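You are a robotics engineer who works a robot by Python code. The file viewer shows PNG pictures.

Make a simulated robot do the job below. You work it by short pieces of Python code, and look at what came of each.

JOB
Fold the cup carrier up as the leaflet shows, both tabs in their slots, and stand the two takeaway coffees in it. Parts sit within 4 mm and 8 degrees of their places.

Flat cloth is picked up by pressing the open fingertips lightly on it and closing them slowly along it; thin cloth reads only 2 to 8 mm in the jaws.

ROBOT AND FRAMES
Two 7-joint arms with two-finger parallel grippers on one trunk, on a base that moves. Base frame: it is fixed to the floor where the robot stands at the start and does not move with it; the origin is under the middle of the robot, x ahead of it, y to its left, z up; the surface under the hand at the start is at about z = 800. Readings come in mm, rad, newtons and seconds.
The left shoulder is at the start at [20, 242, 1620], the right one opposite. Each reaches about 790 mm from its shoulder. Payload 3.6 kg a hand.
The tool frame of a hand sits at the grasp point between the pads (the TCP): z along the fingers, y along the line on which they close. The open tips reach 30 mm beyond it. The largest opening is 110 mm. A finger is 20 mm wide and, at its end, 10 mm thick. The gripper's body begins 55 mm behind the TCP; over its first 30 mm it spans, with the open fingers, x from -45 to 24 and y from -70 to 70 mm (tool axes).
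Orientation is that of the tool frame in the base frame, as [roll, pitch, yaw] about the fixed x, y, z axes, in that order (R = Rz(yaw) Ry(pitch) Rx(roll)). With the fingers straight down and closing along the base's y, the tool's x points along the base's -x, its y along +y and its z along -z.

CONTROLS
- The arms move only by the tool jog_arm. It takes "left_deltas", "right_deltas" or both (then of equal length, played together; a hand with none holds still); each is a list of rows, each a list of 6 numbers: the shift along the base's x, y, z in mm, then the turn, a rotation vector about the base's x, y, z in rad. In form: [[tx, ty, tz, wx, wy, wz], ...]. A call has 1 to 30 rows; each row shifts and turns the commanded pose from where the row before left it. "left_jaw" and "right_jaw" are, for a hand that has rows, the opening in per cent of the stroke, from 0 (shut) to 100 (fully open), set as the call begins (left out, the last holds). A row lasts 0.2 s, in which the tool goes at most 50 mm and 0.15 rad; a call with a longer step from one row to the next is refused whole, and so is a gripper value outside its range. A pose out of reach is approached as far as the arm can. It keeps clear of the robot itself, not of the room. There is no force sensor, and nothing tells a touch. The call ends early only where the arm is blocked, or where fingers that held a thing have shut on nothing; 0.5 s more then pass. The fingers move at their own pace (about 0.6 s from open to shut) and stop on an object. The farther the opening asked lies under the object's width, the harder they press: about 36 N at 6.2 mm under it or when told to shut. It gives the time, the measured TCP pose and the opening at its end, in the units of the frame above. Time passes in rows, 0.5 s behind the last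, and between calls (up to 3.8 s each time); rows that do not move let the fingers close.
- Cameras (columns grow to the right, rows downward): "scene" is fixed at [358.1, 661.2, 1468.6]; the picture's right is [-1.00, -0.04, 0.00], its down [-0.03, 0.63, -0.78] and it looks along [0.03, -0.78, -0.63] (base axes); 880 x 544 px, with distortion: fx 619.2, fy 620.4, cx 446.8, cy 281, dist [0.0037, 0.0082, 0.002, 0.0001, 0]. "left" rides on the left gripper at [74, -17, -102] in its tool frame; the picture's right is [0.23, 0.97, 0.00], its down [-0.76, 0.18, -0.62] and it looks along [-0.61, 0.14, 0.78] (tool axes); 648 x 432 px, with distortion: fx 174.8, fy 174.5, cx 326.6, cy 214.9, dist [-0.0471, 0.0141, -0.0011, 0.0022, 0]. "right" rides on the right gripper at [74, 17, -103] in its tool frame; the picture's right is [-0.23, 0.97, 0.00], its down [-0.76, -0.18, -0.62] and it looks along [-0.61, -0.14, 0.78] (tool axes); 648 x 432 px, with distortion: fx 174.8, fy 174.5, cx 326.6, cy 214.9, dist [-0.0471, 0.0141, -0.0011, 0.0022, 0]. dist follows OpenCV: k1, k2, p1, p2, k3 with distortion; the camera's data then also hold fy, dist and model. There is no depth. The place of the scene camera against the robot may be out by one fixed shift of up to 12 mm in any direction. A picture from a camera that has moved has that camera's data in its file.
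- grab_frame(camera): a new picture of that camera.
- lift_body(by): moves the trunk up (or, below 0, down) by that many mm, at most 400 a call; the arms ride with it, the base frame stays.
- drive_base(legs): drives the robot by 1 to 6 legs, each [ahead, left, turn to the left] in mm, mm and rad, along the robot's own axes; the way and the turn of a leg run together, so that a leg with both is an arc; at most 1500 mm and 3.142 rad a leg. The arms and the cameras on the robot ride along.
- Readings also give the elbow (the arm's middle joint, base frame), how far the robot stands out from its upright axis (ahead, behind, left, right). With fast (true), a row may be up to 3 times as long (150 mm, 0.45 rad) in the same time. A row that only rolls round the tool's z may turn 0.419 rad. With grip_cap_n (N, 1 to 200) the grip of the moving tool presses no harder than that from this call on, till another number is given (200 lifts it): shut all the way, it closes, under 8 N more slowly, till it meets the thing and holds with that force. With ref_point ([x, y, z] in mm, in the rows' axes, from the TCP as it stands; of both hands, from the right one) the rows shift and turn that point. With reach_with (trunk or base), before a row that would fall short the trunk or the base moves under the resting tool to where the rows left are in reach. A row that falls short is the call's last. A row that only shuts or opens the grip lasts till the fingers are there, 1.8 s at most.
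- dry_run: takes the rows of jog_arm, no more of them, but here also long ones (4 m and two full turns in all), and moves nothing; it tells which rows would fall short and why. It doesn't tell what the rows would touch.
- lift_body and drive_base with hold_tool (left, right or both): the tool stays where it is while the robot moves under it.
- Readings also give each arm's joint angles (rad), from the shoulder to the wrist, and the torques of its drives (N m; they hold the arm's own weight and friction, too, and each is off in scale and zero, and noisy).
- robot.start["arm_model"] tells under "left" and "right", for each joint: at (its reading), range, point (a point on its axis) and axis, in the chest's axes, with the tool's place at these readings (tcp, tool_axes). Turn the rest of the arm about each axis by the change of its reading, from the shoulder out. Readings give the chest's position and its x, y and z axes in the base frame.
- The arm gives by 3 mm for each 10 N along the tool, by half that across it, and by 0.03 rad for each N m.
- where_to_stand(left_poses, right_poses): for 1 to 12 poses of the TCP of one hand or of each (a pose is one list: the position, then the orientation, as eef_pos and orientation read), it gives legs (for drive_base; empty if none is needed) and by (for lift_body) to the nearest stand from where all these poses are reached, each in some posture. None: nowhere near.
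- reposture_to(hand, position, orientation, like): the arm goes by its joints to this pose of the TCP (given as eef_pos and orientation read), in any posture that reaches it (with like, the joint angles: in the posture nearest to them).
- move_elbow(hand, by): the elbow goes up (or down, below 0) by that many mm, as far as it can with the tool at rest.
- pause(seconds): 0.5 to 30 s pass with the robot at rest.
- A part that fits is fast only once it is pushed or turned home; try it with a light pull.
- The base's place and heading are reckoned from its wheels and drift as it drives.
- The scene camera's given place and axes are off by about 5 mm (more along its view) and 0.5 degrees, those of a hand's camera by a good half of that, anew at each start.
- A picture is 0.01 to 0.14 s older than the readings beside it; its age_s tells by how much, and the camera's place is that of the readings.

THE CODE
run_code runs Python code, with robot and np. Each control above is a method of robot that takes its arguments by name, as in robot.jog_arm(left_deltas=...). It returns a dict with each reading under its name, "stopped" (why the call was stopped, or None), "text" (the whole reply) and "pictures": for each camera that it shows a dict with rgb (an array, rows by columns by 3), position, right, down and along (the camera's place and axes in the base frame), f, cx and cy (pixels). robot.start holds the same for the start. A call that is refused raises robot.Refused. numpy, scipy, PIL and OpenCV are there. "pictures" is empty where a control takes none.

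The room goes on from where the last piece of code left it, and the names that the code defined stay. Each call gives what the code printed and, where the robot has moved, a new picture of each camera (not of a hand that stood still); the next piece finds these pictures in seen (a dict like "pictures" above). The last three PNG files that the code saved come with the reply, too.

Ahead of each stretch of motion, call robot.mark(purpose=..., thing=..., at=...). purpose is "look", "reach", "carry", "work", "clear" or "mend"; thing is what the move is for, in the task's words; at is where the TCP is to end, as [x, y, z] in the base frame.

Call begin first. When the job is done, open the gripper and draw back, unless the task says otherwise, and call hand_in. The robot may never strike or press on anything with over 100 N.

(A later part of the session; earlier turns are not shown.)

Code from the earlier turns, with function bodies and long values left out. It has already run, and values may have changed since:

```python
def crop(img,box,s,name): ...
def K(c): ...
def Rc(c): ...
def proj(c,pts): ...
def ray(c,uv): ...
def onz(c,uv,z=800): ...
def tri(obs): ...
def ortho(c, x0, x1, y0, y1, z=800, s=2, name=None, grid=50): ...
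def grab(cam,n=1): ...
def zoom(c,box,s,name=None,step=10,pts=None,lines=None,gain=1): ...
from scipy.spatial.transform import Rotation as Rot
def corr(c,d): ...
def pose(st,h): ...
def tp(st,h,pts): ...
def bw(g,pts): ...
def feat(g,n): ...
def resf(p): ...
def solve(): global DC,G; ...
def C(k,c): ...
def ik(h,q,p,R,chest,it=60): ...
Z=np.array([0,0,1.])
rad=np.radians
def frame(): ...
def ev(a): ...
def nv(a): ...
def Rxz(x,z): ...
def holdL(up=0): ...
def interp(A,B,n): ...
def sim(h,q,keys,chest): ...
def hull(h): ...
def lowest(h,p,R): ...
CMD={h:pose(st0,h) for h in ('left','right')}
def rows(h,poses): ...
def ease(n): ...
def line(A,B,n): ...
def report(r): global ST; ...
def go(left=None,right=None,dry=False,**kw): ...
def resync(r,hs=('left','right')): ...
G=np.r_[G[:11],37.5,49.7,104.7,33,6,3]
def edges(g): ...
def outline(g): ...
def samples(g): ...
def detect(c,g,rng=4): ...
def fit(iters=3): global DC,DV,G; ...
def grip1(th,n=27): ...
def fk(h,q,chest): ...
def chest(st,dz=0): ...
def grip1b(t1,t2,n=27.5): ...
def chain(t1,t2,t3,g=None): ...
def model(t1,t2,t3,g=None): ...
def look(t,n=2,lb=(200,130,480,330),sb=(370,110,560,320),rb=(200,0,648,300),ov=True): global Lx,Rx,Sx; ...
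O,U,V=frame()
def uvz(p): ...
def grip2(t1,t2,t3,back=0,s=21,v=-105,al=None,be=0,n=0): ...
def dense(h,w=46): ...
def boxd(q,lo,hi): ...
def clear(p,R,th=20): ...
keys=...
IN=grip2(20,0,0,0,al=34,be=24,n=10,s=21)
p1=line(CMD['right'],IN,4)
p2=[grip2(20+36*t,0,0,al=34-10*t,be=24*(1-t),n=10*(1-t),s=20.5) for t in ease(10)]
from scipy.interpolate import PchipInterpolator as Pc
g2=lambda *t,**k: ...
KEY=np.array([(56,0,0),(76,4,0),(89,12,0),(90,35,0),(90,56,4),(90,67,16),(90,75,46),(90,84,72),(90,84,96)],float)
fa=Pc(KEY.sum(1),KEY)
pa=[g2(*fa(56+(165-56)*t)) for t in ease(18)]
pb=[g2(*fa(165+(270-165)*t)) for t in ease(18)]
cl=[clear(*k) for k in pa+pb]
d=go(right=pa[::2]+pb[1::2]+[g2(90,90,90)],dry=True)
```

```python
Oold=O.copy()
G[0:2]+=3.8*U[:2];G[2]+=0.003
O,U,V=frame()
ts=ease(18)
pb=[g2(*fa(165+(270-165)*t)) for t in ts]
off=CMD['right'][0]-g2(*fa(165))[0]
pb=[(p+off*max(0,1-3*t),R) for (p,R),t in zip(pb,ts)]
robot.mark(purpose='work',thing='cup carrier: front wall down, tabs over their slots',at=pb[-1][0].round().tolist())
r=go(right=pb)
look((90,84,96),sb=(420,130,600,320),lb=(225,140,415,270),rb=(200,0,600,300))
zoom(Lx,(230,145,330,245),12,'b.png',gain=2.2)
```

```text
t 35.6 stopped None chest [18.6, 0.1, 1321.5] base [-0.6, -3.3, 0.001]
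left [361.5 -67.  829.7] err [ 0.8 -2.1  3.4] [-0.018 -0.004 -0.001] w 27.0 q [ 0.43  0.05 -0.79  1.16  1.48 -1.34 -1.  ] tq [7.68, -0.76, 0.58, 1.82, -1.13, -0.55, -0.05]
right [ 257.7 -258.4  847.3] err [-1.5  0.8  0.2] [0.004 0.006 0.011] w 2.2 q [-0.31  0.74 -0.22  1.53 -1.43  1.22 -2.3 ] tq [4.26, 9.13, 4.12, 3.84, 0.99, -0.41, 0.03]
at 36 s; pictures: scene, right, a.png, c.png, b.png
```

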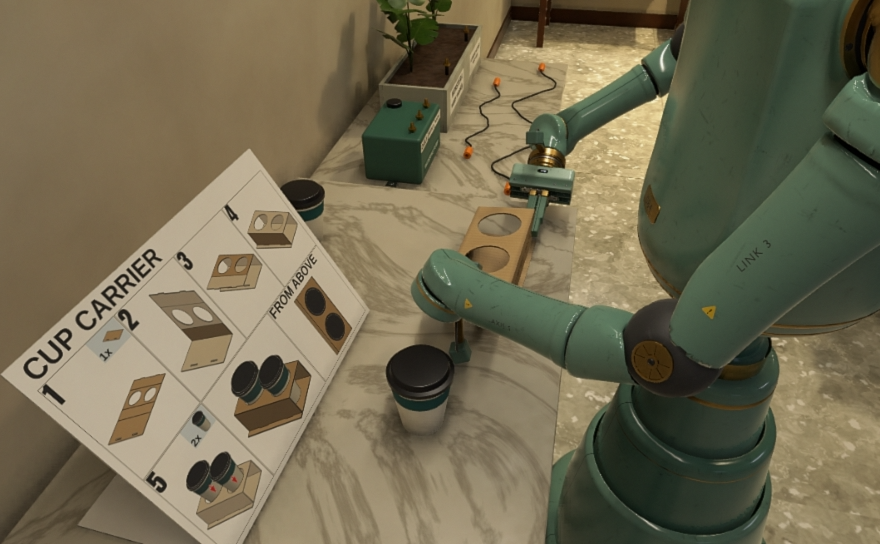

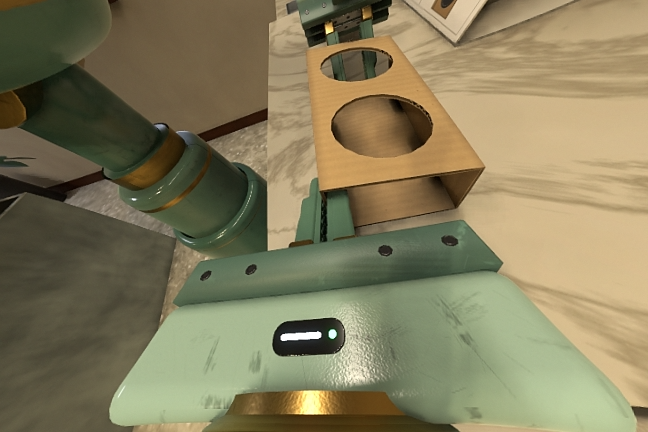

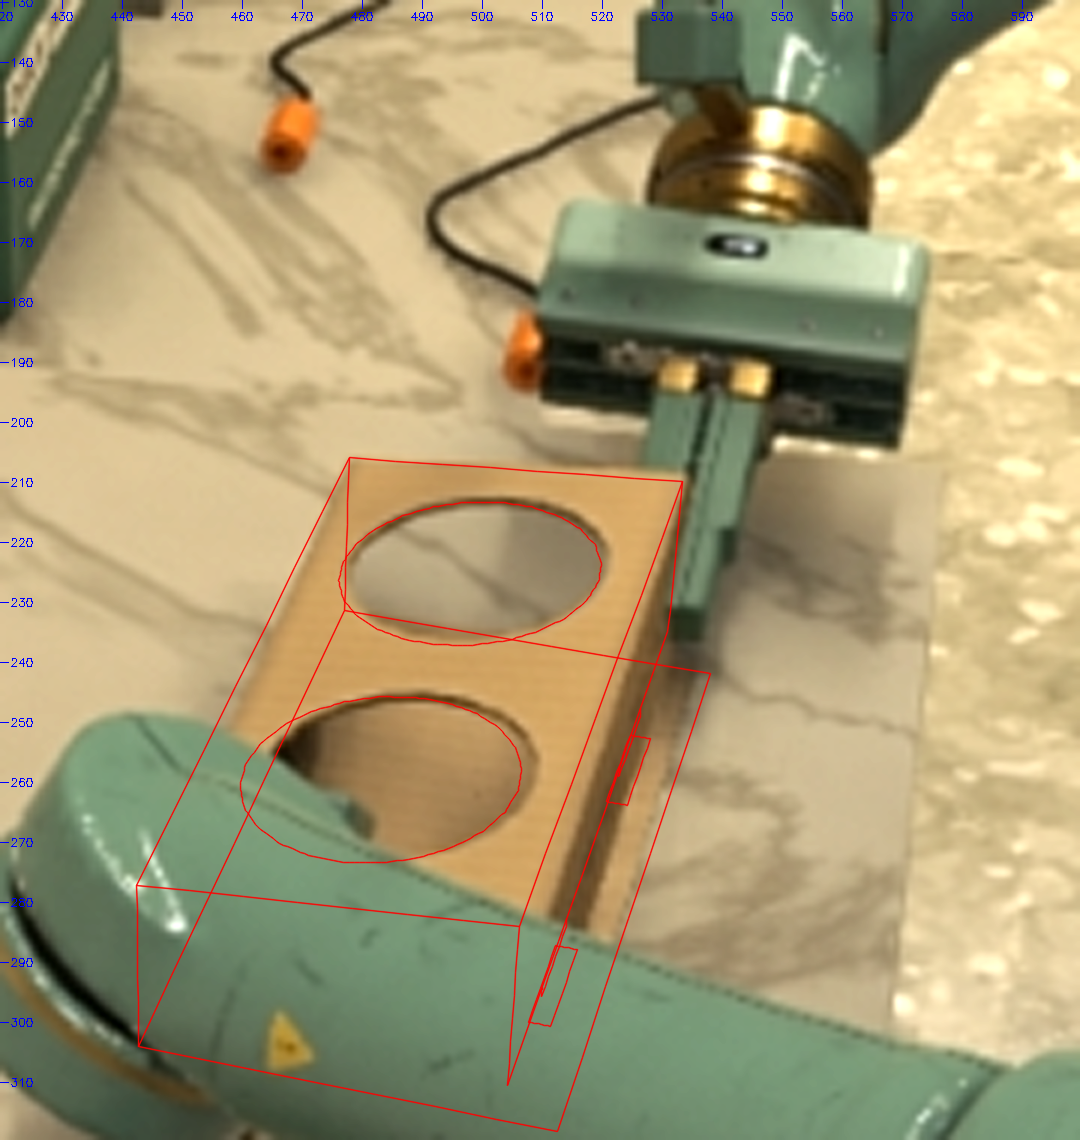

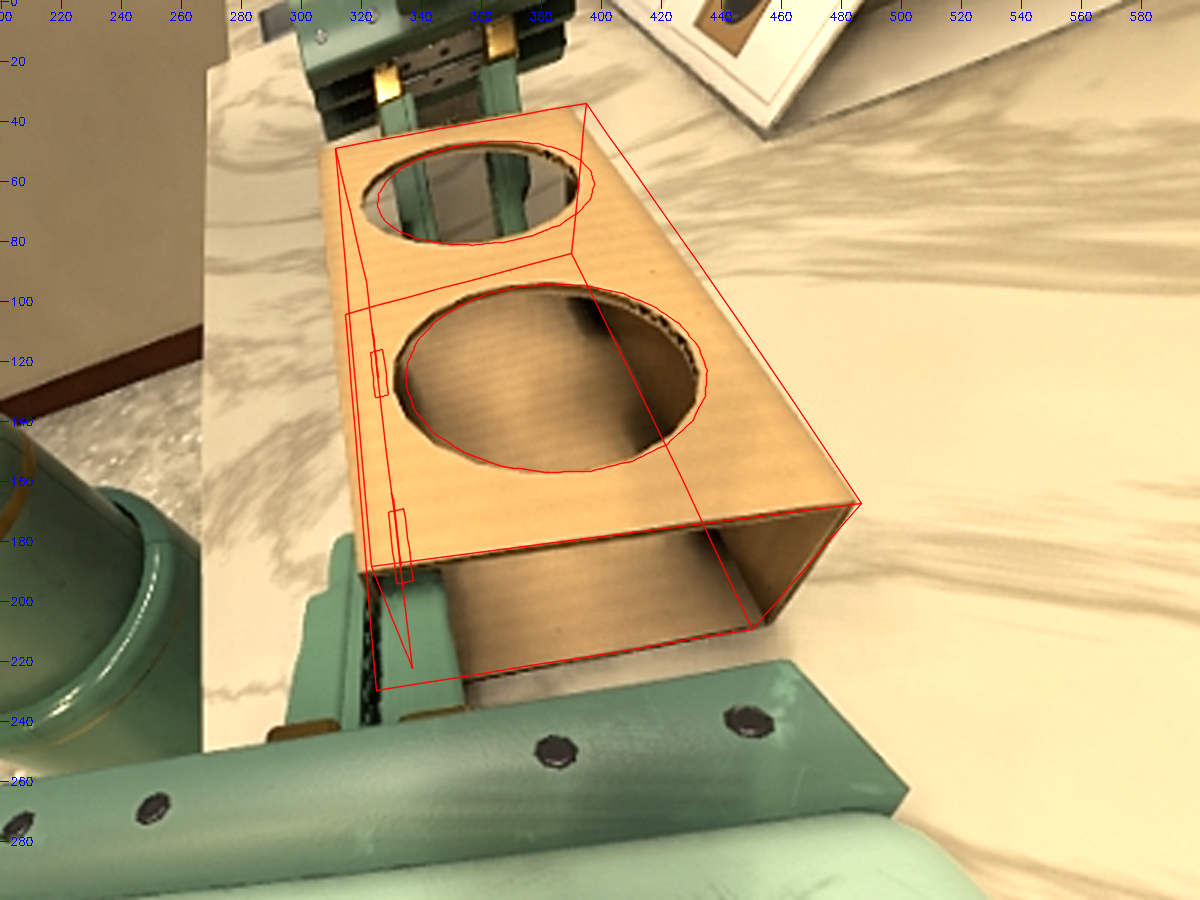

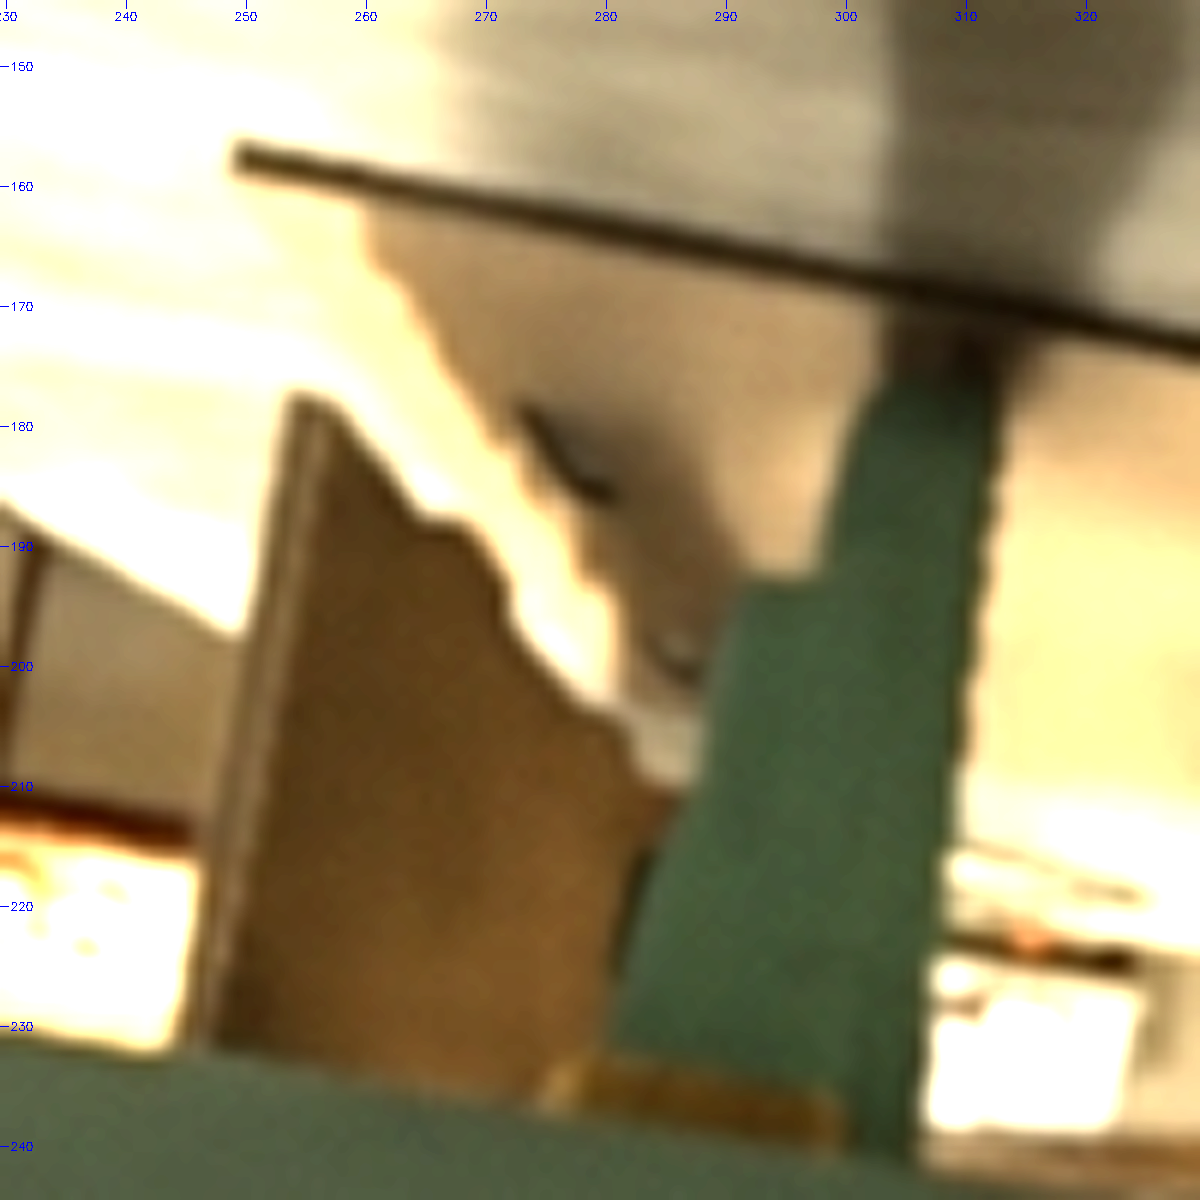

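```python
def onv(c,uv,v):
    d=ray(c,uv);t=(v-(c['position']-O)@V)/(d@V);return uvz(c['position']+d*t[:,None])
def gam(c,g=.6):
    c=dict(c);c['rgb']=(255*(c['rgb']/255.)**g).astype(np.uint8);return c
Lx=C('left',grab('left',6));Rx=C('right',grab('right',4));Sx=C('scene',grab('scene',4))
print('base near-left, c1',onv(Lx,[(249,157.5),(391,186.8)],104.7))
print('wall left edge',onv(Lx,[(255.2,177.3),(245.6,231)],104.7))
print('tab L left end, right end',onv(Lx,[(268.3,187.6)],64.7),onv(Lx,[(272,194.5)],34.7),'tab R',onv(Lx,[(281,204)],-34.7),onv(Lx,[(282.6,208)],-64.7))
print('slots far end',onv(Lx,[(278.5,185.5)],33),onv(Lx,[(286.5,200.7)],-66))
print('right cam: c1 right outer',onv(Rx,[(457,208)],-104.7),'c2',onv(Rx,[(485.5,167)],-104.7),'c3',onv(Rx,[(319.5,190)],-104.7),'left c3,c2',onv(Rx,[(305.5,50),(390,35)],104.7))
zoom(gam(Lx),(235,145,405,260),9,'a.png')
zoom(gam(Sx),(490,200,560,300),12,'b.png')
zoom(gam(Rx),(290,150,500,250),7,'c.png')
```

```text
base near-left, c1 [[-113.4  104.7   -2.5]
 [  -0.4  104.7   -2.9]]
wall left edge [[-106.1  104.7   11.3]
 [-104.9  104.7   50.8]]
tab L left end, right end [[-103.7   64.7    8.6]] [[-104.5   34.7    9.2]] tab R [[-101.2  -34.7    8.9]] [[-101.   -64.7   11.1]]
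slots far end [[-99.7  33.   -2.8]] [[-97.  -66.   -2.5]]
right cam: c1 right outer [[   5.4 -104.7   -0.7]] c2 [[  -1.  -104.7   54.5]] c3 [[-102.1 -104.7   63.6]] left c3,c2 [[-106.6  104.7   65.2]
 [  -5.6  104.7   54.4]]
at 36 s; pictures: a.png, b.png, c.png
```

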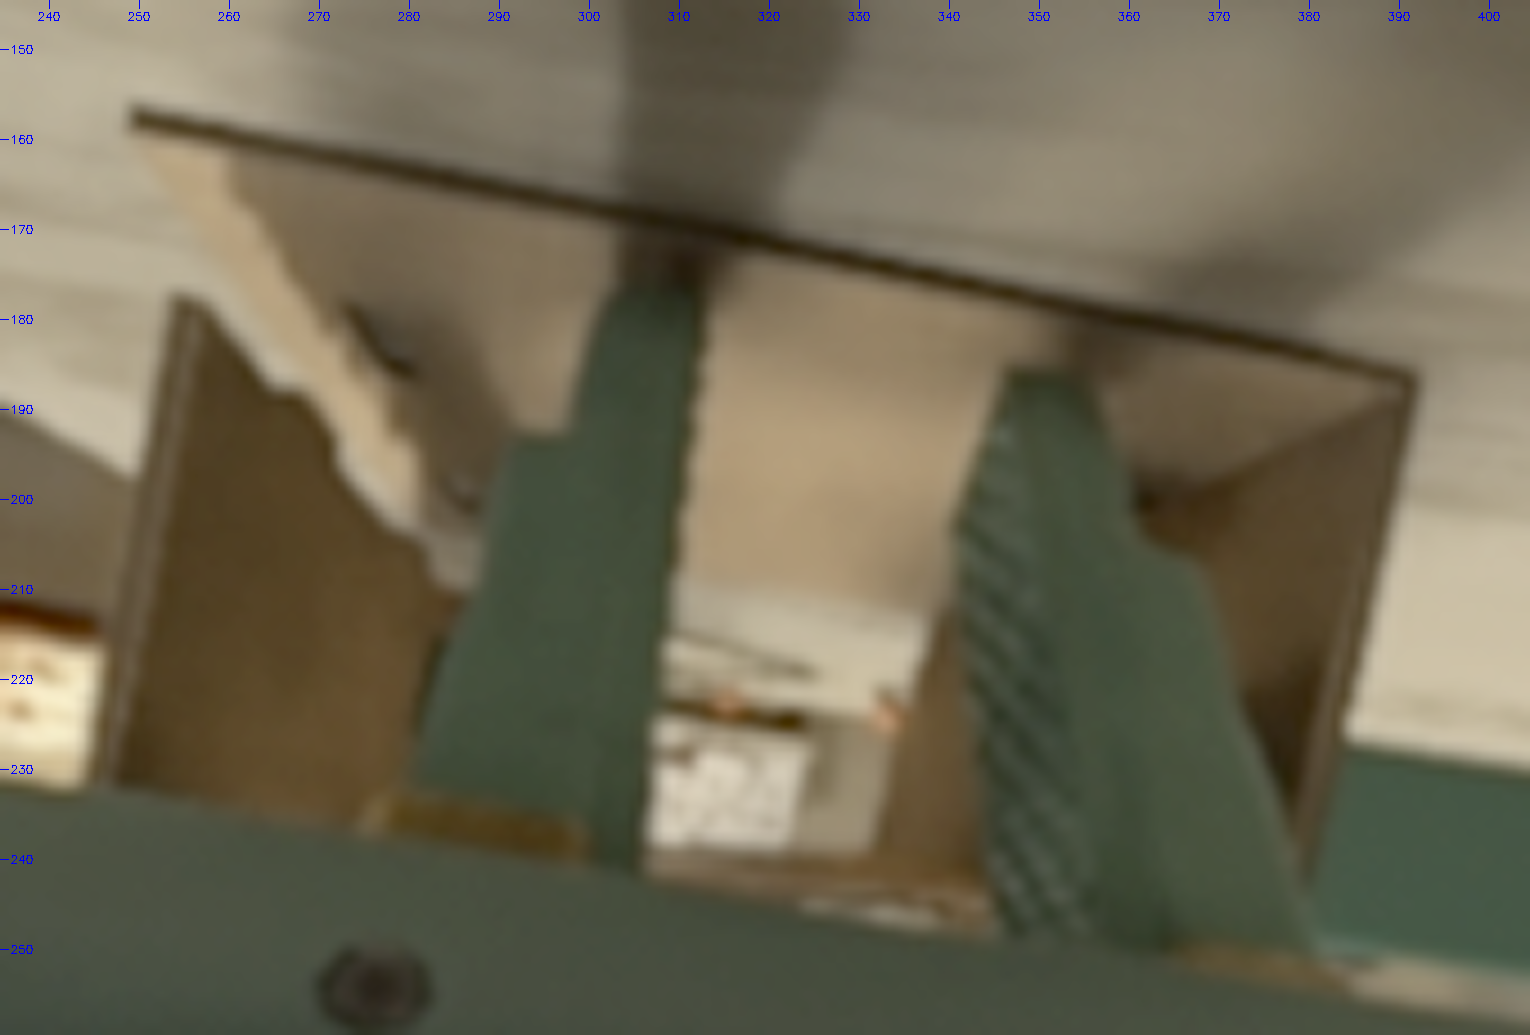

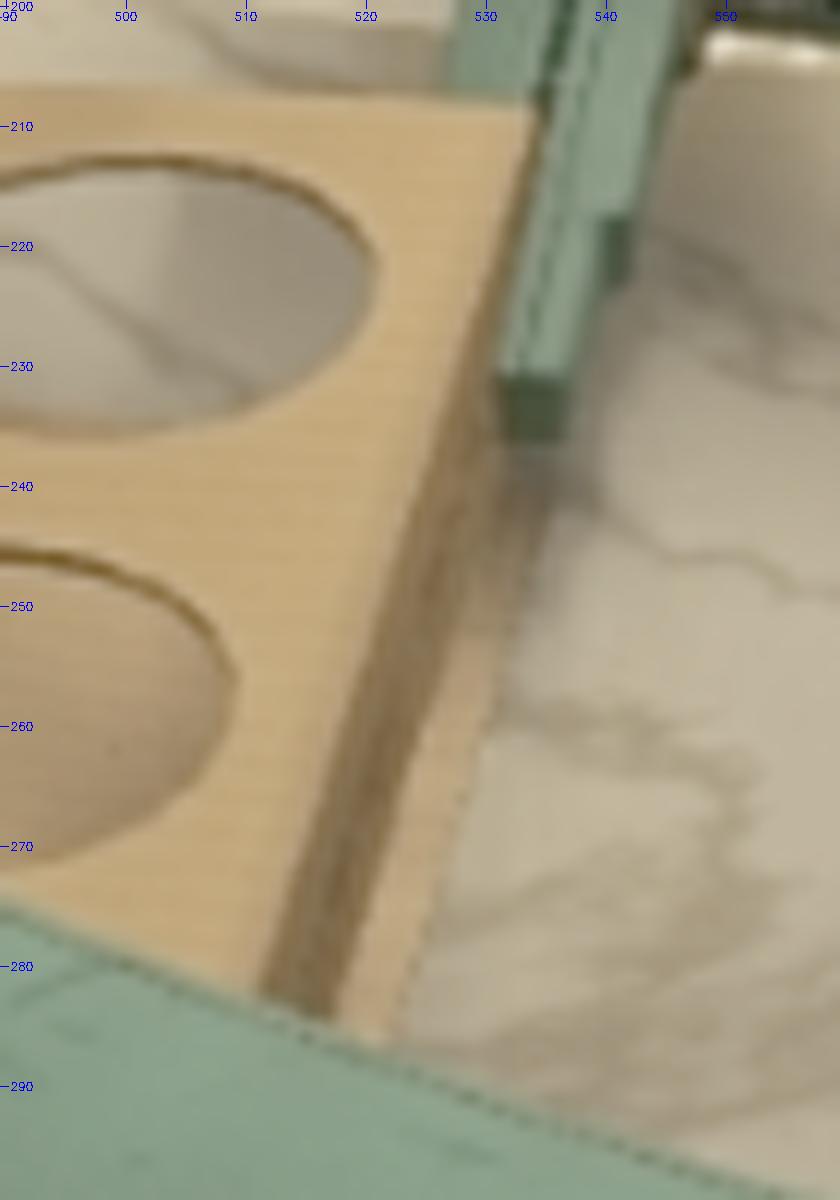

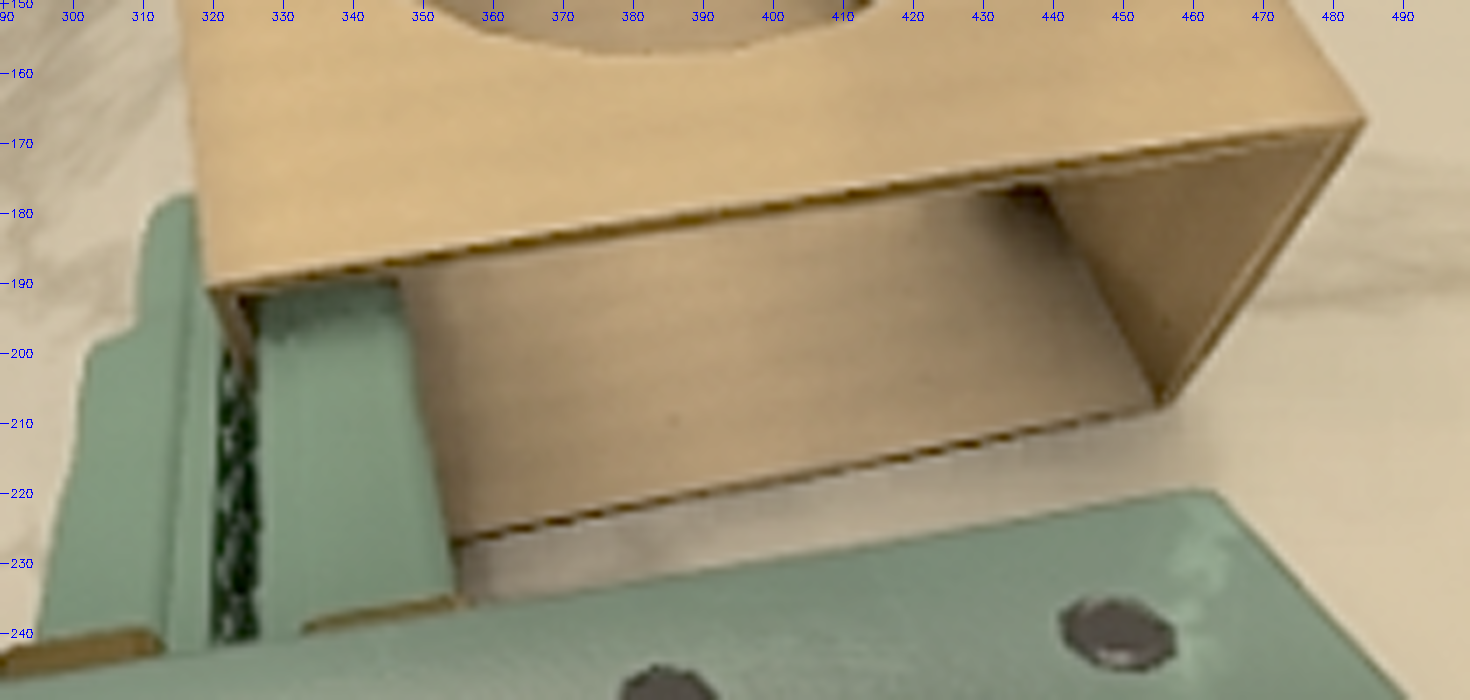

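```python
p,R=CMD['right']
T=(p+4.9*U-7.5*Z,Rot.from_rotvec(-V*rad(1.5)).as_matrix()@R)
robot.mark(purpose='work',thing='cup carrier: tabs into their slots',at=(T[0]-6*Z).round().tolist())
r=go(right=line(CMD['right'],T,4))
def look2(n=5):
    global Lx,Rx,Sx
    Lx=C('left',grab('left',n));Rx=C('right',grab('right',3));Sx=C('scene',grab('scene',3))
    zoom(gam(Lx),(235,145,405,260),9,'a.png')
    zoom(gam(Lx),(242,150,302,215),18,'b.png',step=5)
    zoom(gam(Rx),(290,150,500,250),7,'c.png')
look2()
```

```text
t 36.6 stopped None chest [18.3, 0.5, 1321.6] base [-0.6, -3.3, 0.001]
left [361.5 -66.9 829.7] err [ 0.8 -2.   3.4] [-0.018 -0.004 -0.001] w 27.0 q [ 0.43  0.05 -0.79  1.16  1.48 -1.34 -1.  ] tq [7.43, -0.24, 0.61, 1.98, -1.12, -0.6, -0.01]
right [ 260.6 -259.9  841. ] err [-3.4  0.5  1.4] [0.006 0.009 0.011] w 2.2 q [-0.29  0.72 -0.22  1.5  -1.43  1.22 -2.34] tq [4.43, 10.08, 4.24, 3.0, 0.82, -0.42, 0.04]
at 37 s; pictures: scene, right, a.png, b.png, c.png
```

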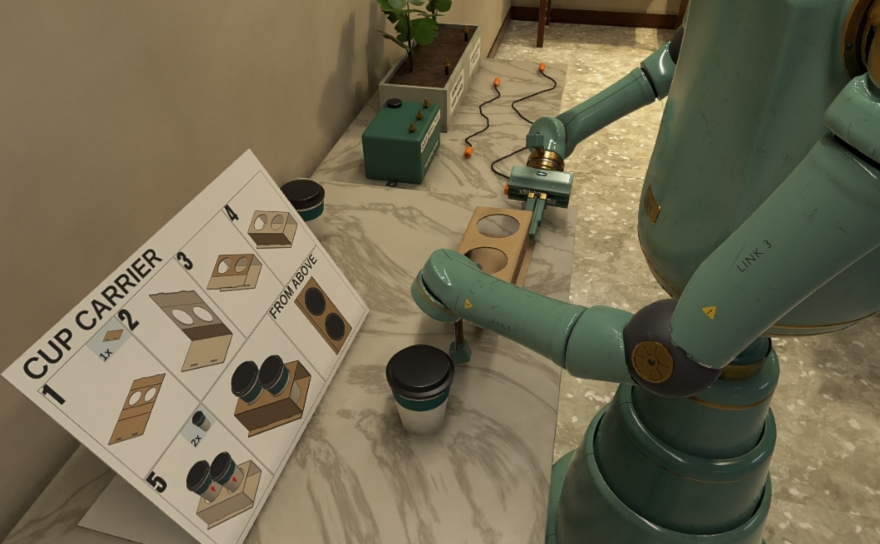

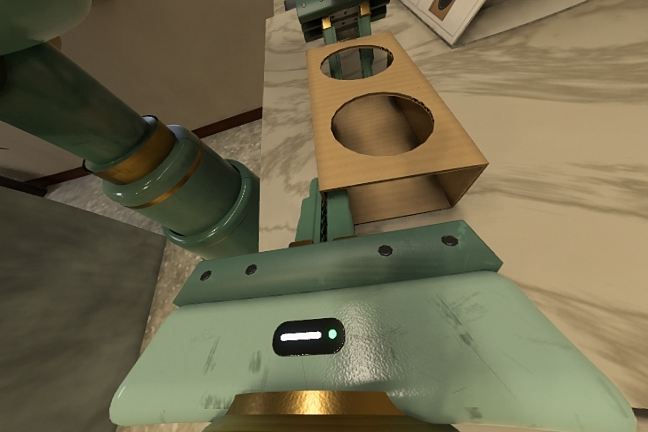

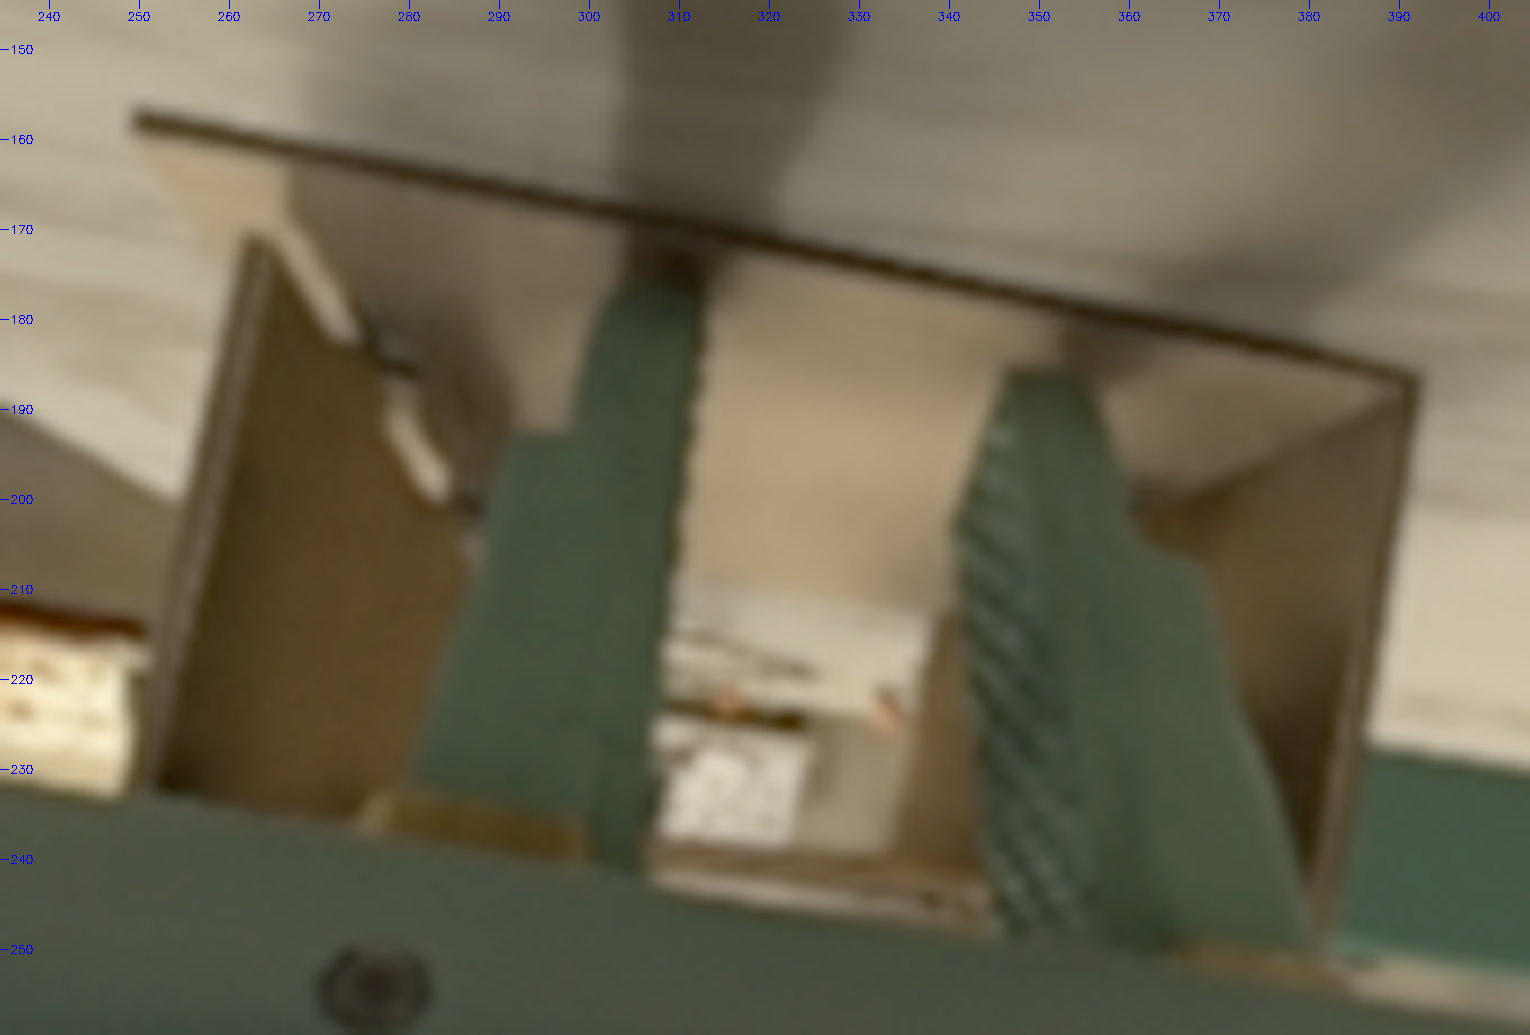

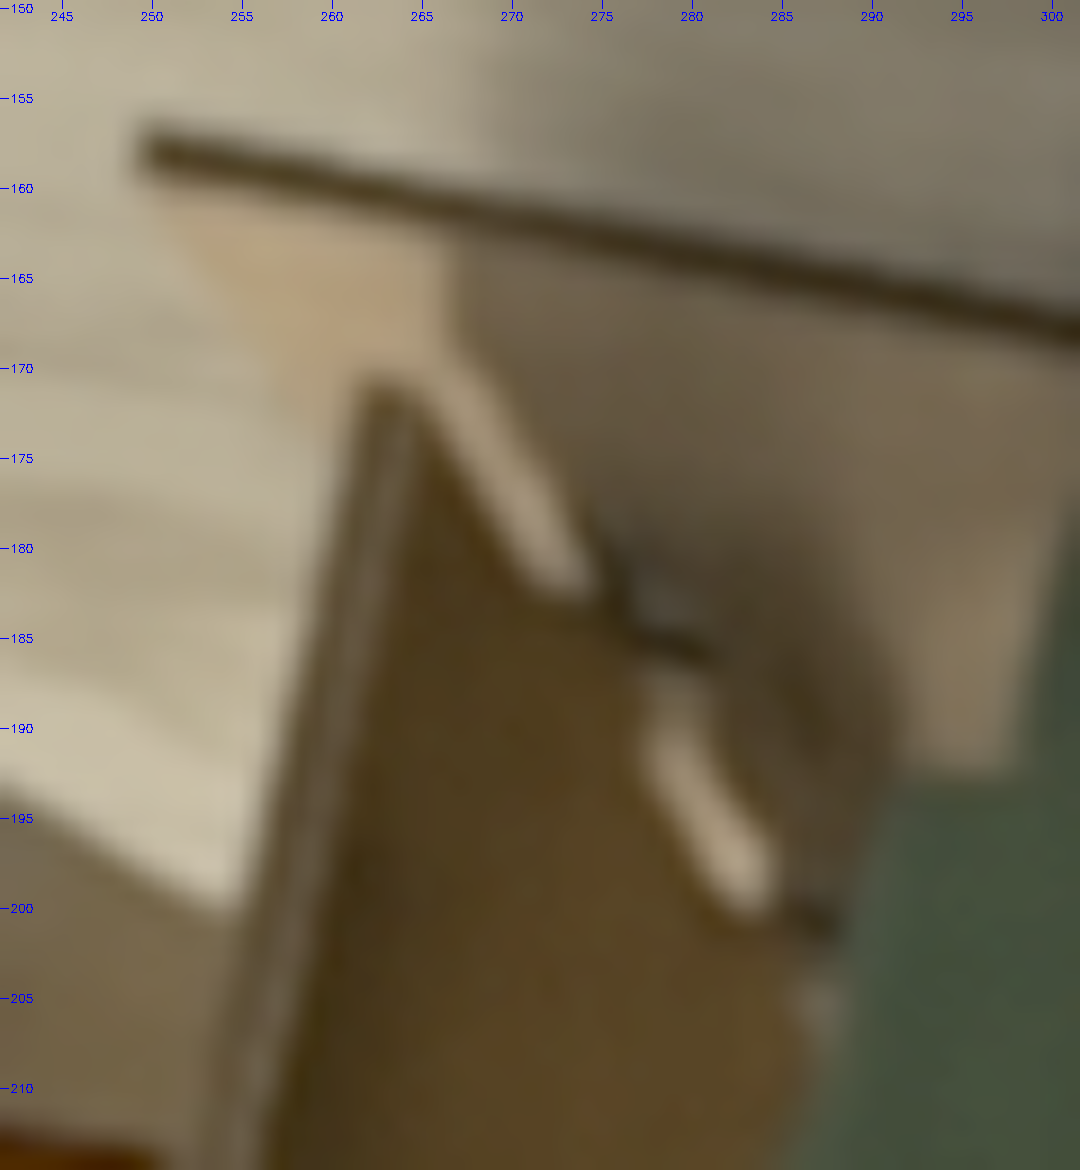

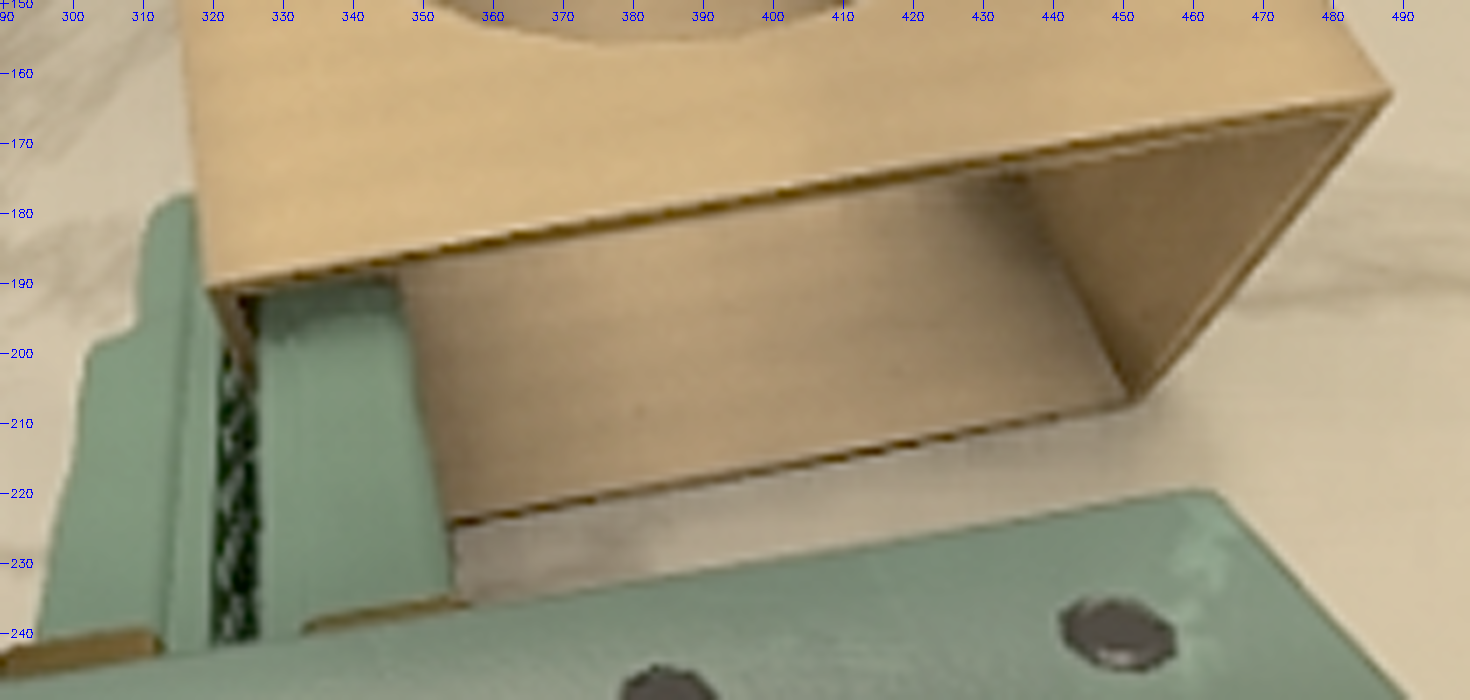

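```python
print(onv(Lx,[(249.3,157.8),(263.2,170.8),(250.7,231),(391.3,187)],104.7))
p,R=CMD['right']
T=(p+0.6*U-9.3*Z,R)
r=go(right=line(CMD['right'],T,5))
look2()
```

```text
[[-113.3  104.7   -2.5]
 [-101.6  104.7    5.2]
 [-101.5  104.7   50.2]
 [  -0.   104.7   -2.9]]
t 37.9 stopped None chest [18.0, 2.0, 1322.1] base [-0.7, -3.3, 0.001]
left [359.2 -66.3 831.2] err [-1.5 -1.4  4.9] [-0.018 -0.005 -0.003] w 27.0 q [ 0.43  0.05 -0.79  1.16  1.47 -1.34 -1.01] tq [7.81, -0.98, 0.62, 1.84, -1.02, -0.47, -0.08]
right [ 261.9 -259.7  835.6] err [-2.7  0.8  5.3] [0.002 0.001 0.014] w 2.2 q [-0.28  0.71 -0.24  1.46 -1.43  1.23 -2.37] tq [3.21, 9.32, 2.84, -0.59, -0.61, -2.46, 0.1]
at 38 s; pictures: scene, right, a.png, b.png, c.png
```

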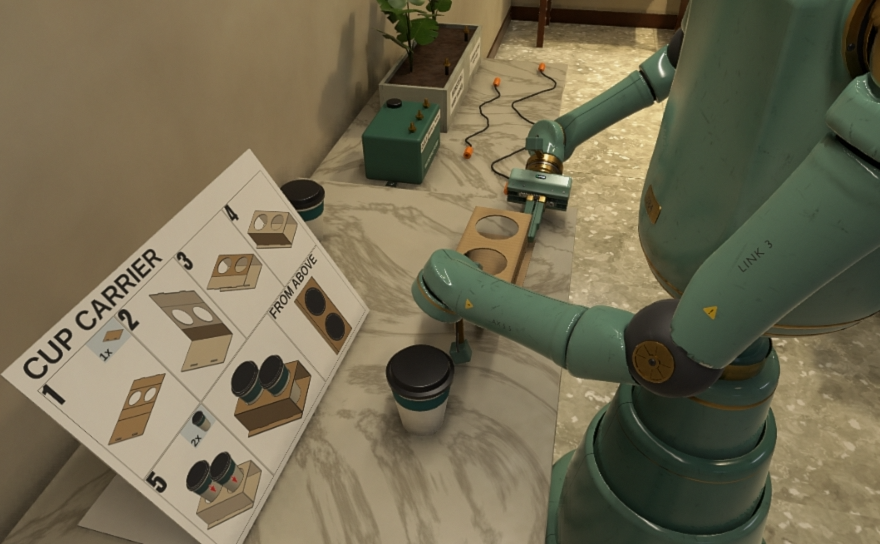

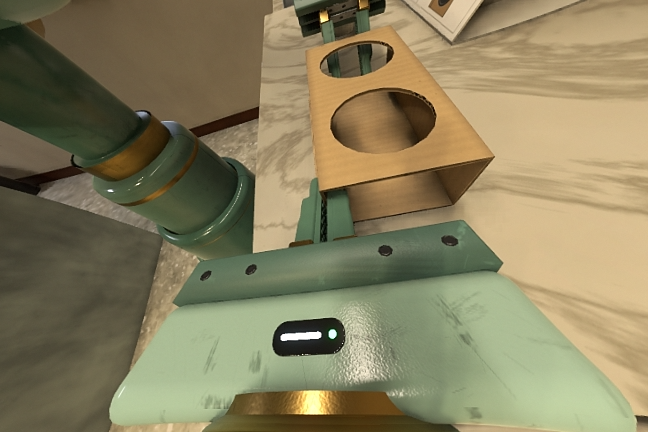

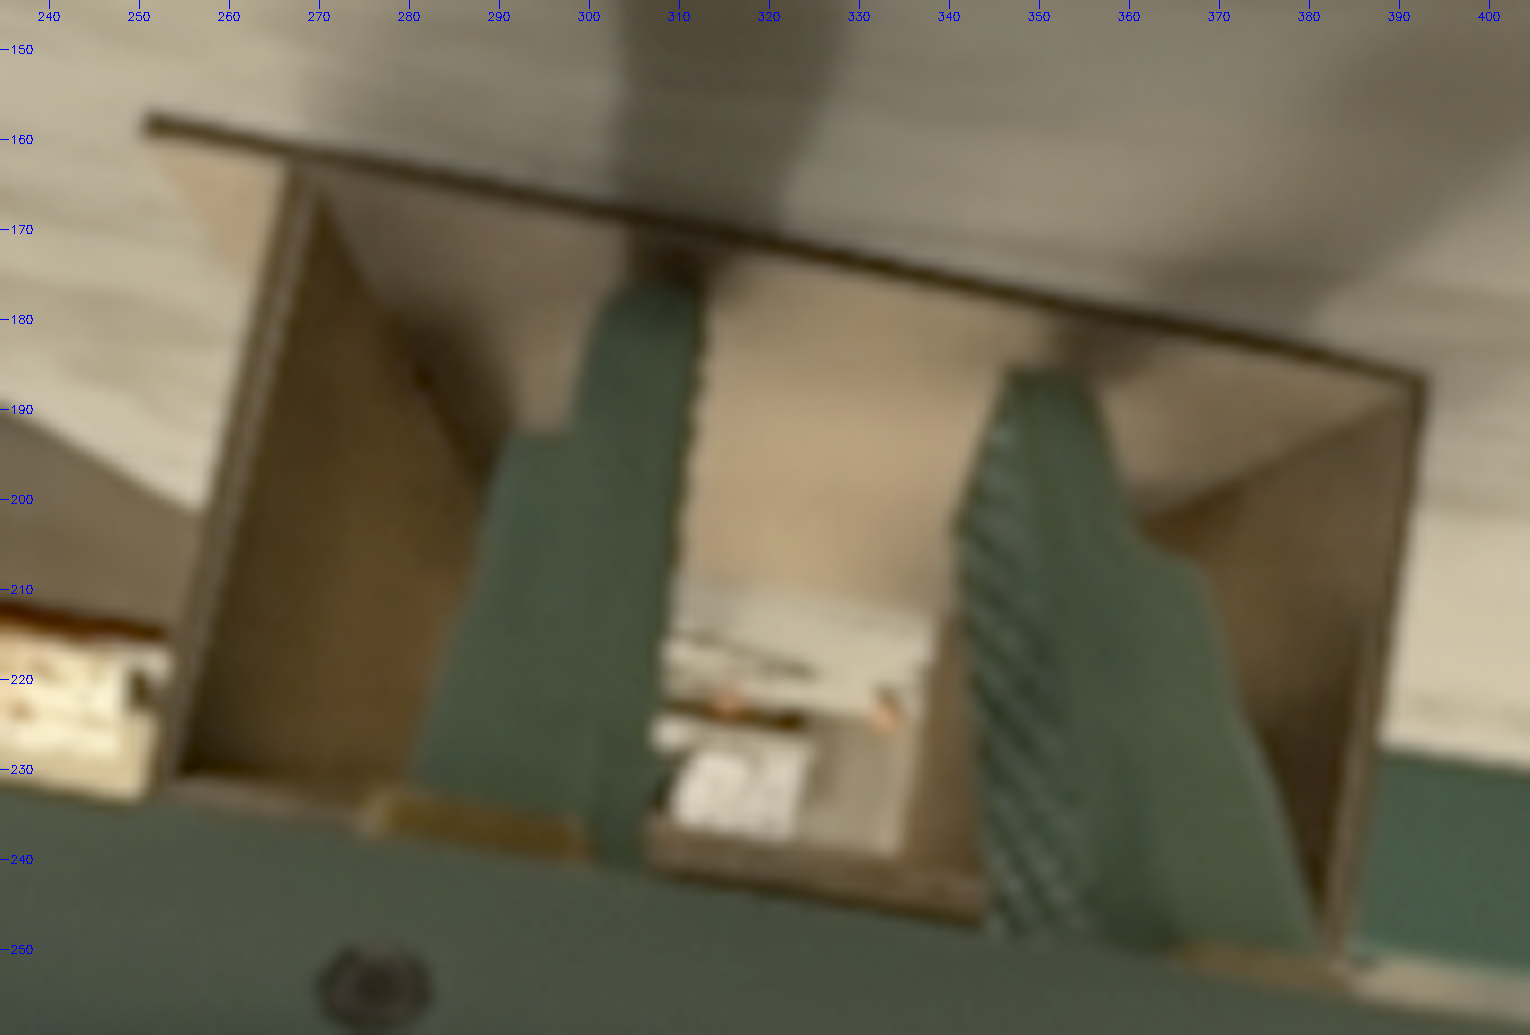

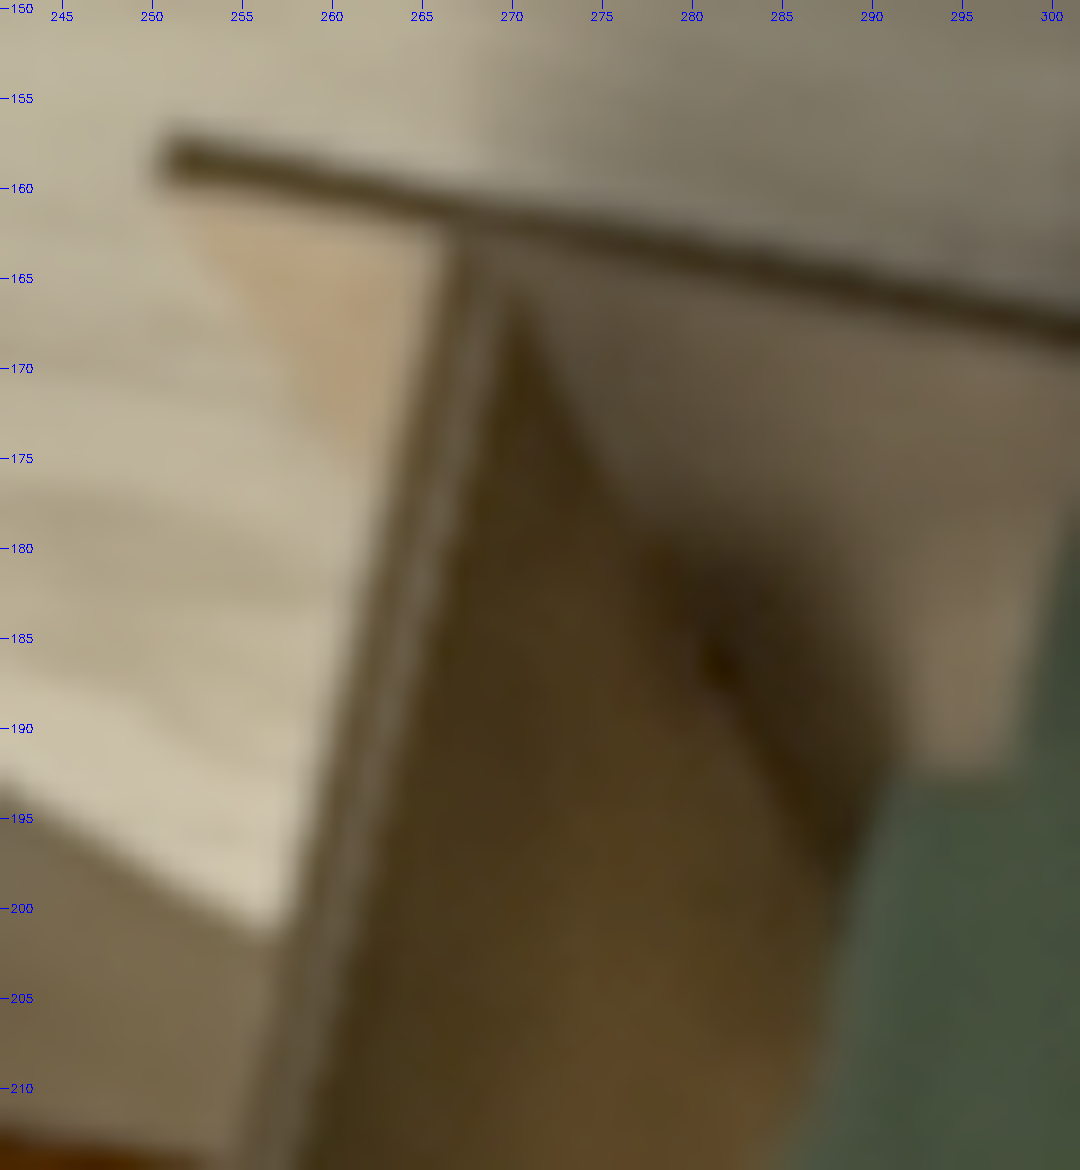

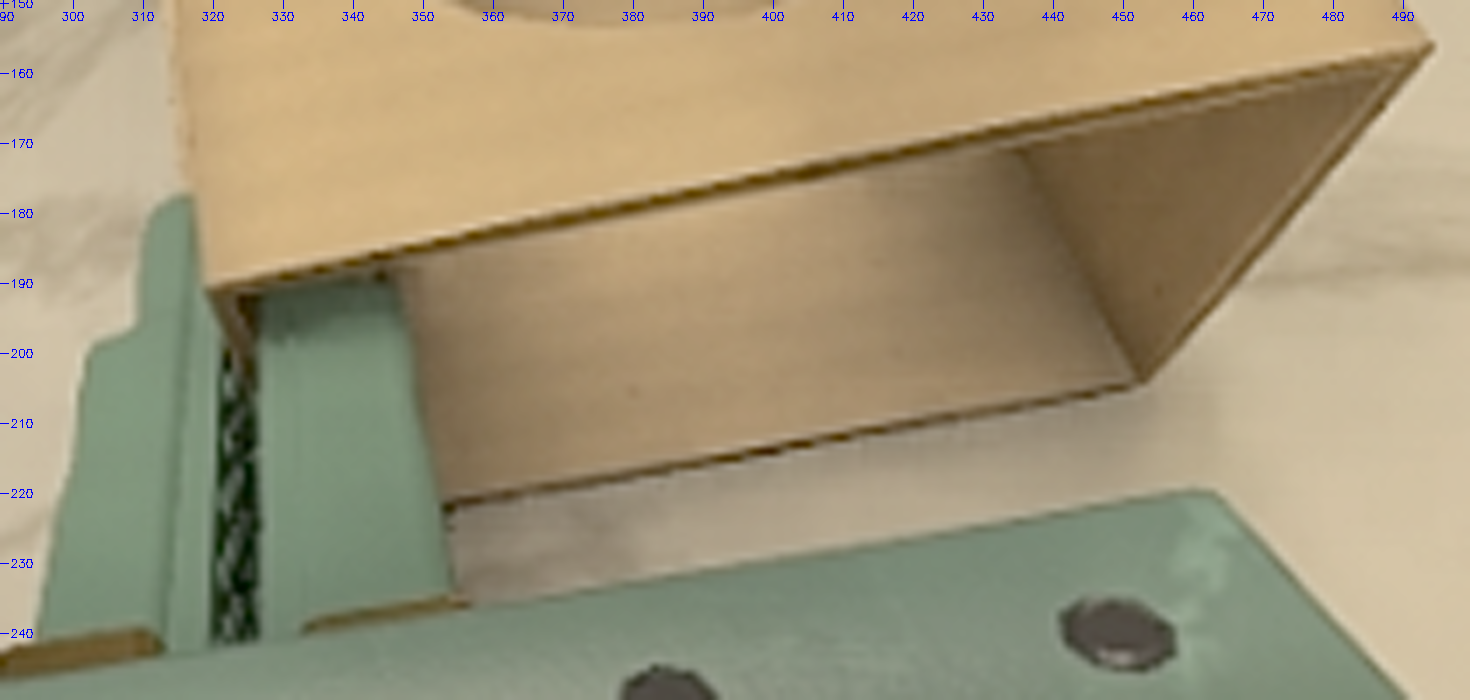

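```python
SEAT=CMD['right'];Lseat,Rseat=Lx,Rx
p,R=SEAT
T=(p+7*Z,R)
robot.mark(purpose='work',thing='cup carrier: light pull on the tabs',at=T[0].round().tolist())
r=go(right=line(CMD['right'],T,4))
look2()
```

```text
t 39.0 stopped None chest [19.1, -0.9, 1321.5] base [-0.5, -3.3, 0.001]
left [359.5 -67.7 832.1] err [-1.2 -2.8  5.8] [-0.018 -0.002 -0.004] w 27.0 q [ 0.43  0.05 -0.79  1.16  1.48 -1.34 -1.  ] tq [7.64, -0.16, 0.63, 1.74, -1.19, -0.5, -0.05]
right [ 262.4 -260.8  836.9] err [-2.2 -0.3 -0.4] [0.003 0.007 0.009] w 2.2 q [-0.28  0.72 -0.23  1.48 -1.43  1.22 -2.35] tq [5.11, 9.1, 3.84, 3.77, 1.23, 0.31, 0.01]
at 39 s; pictures: scene, a.png, b.png, c.png
```

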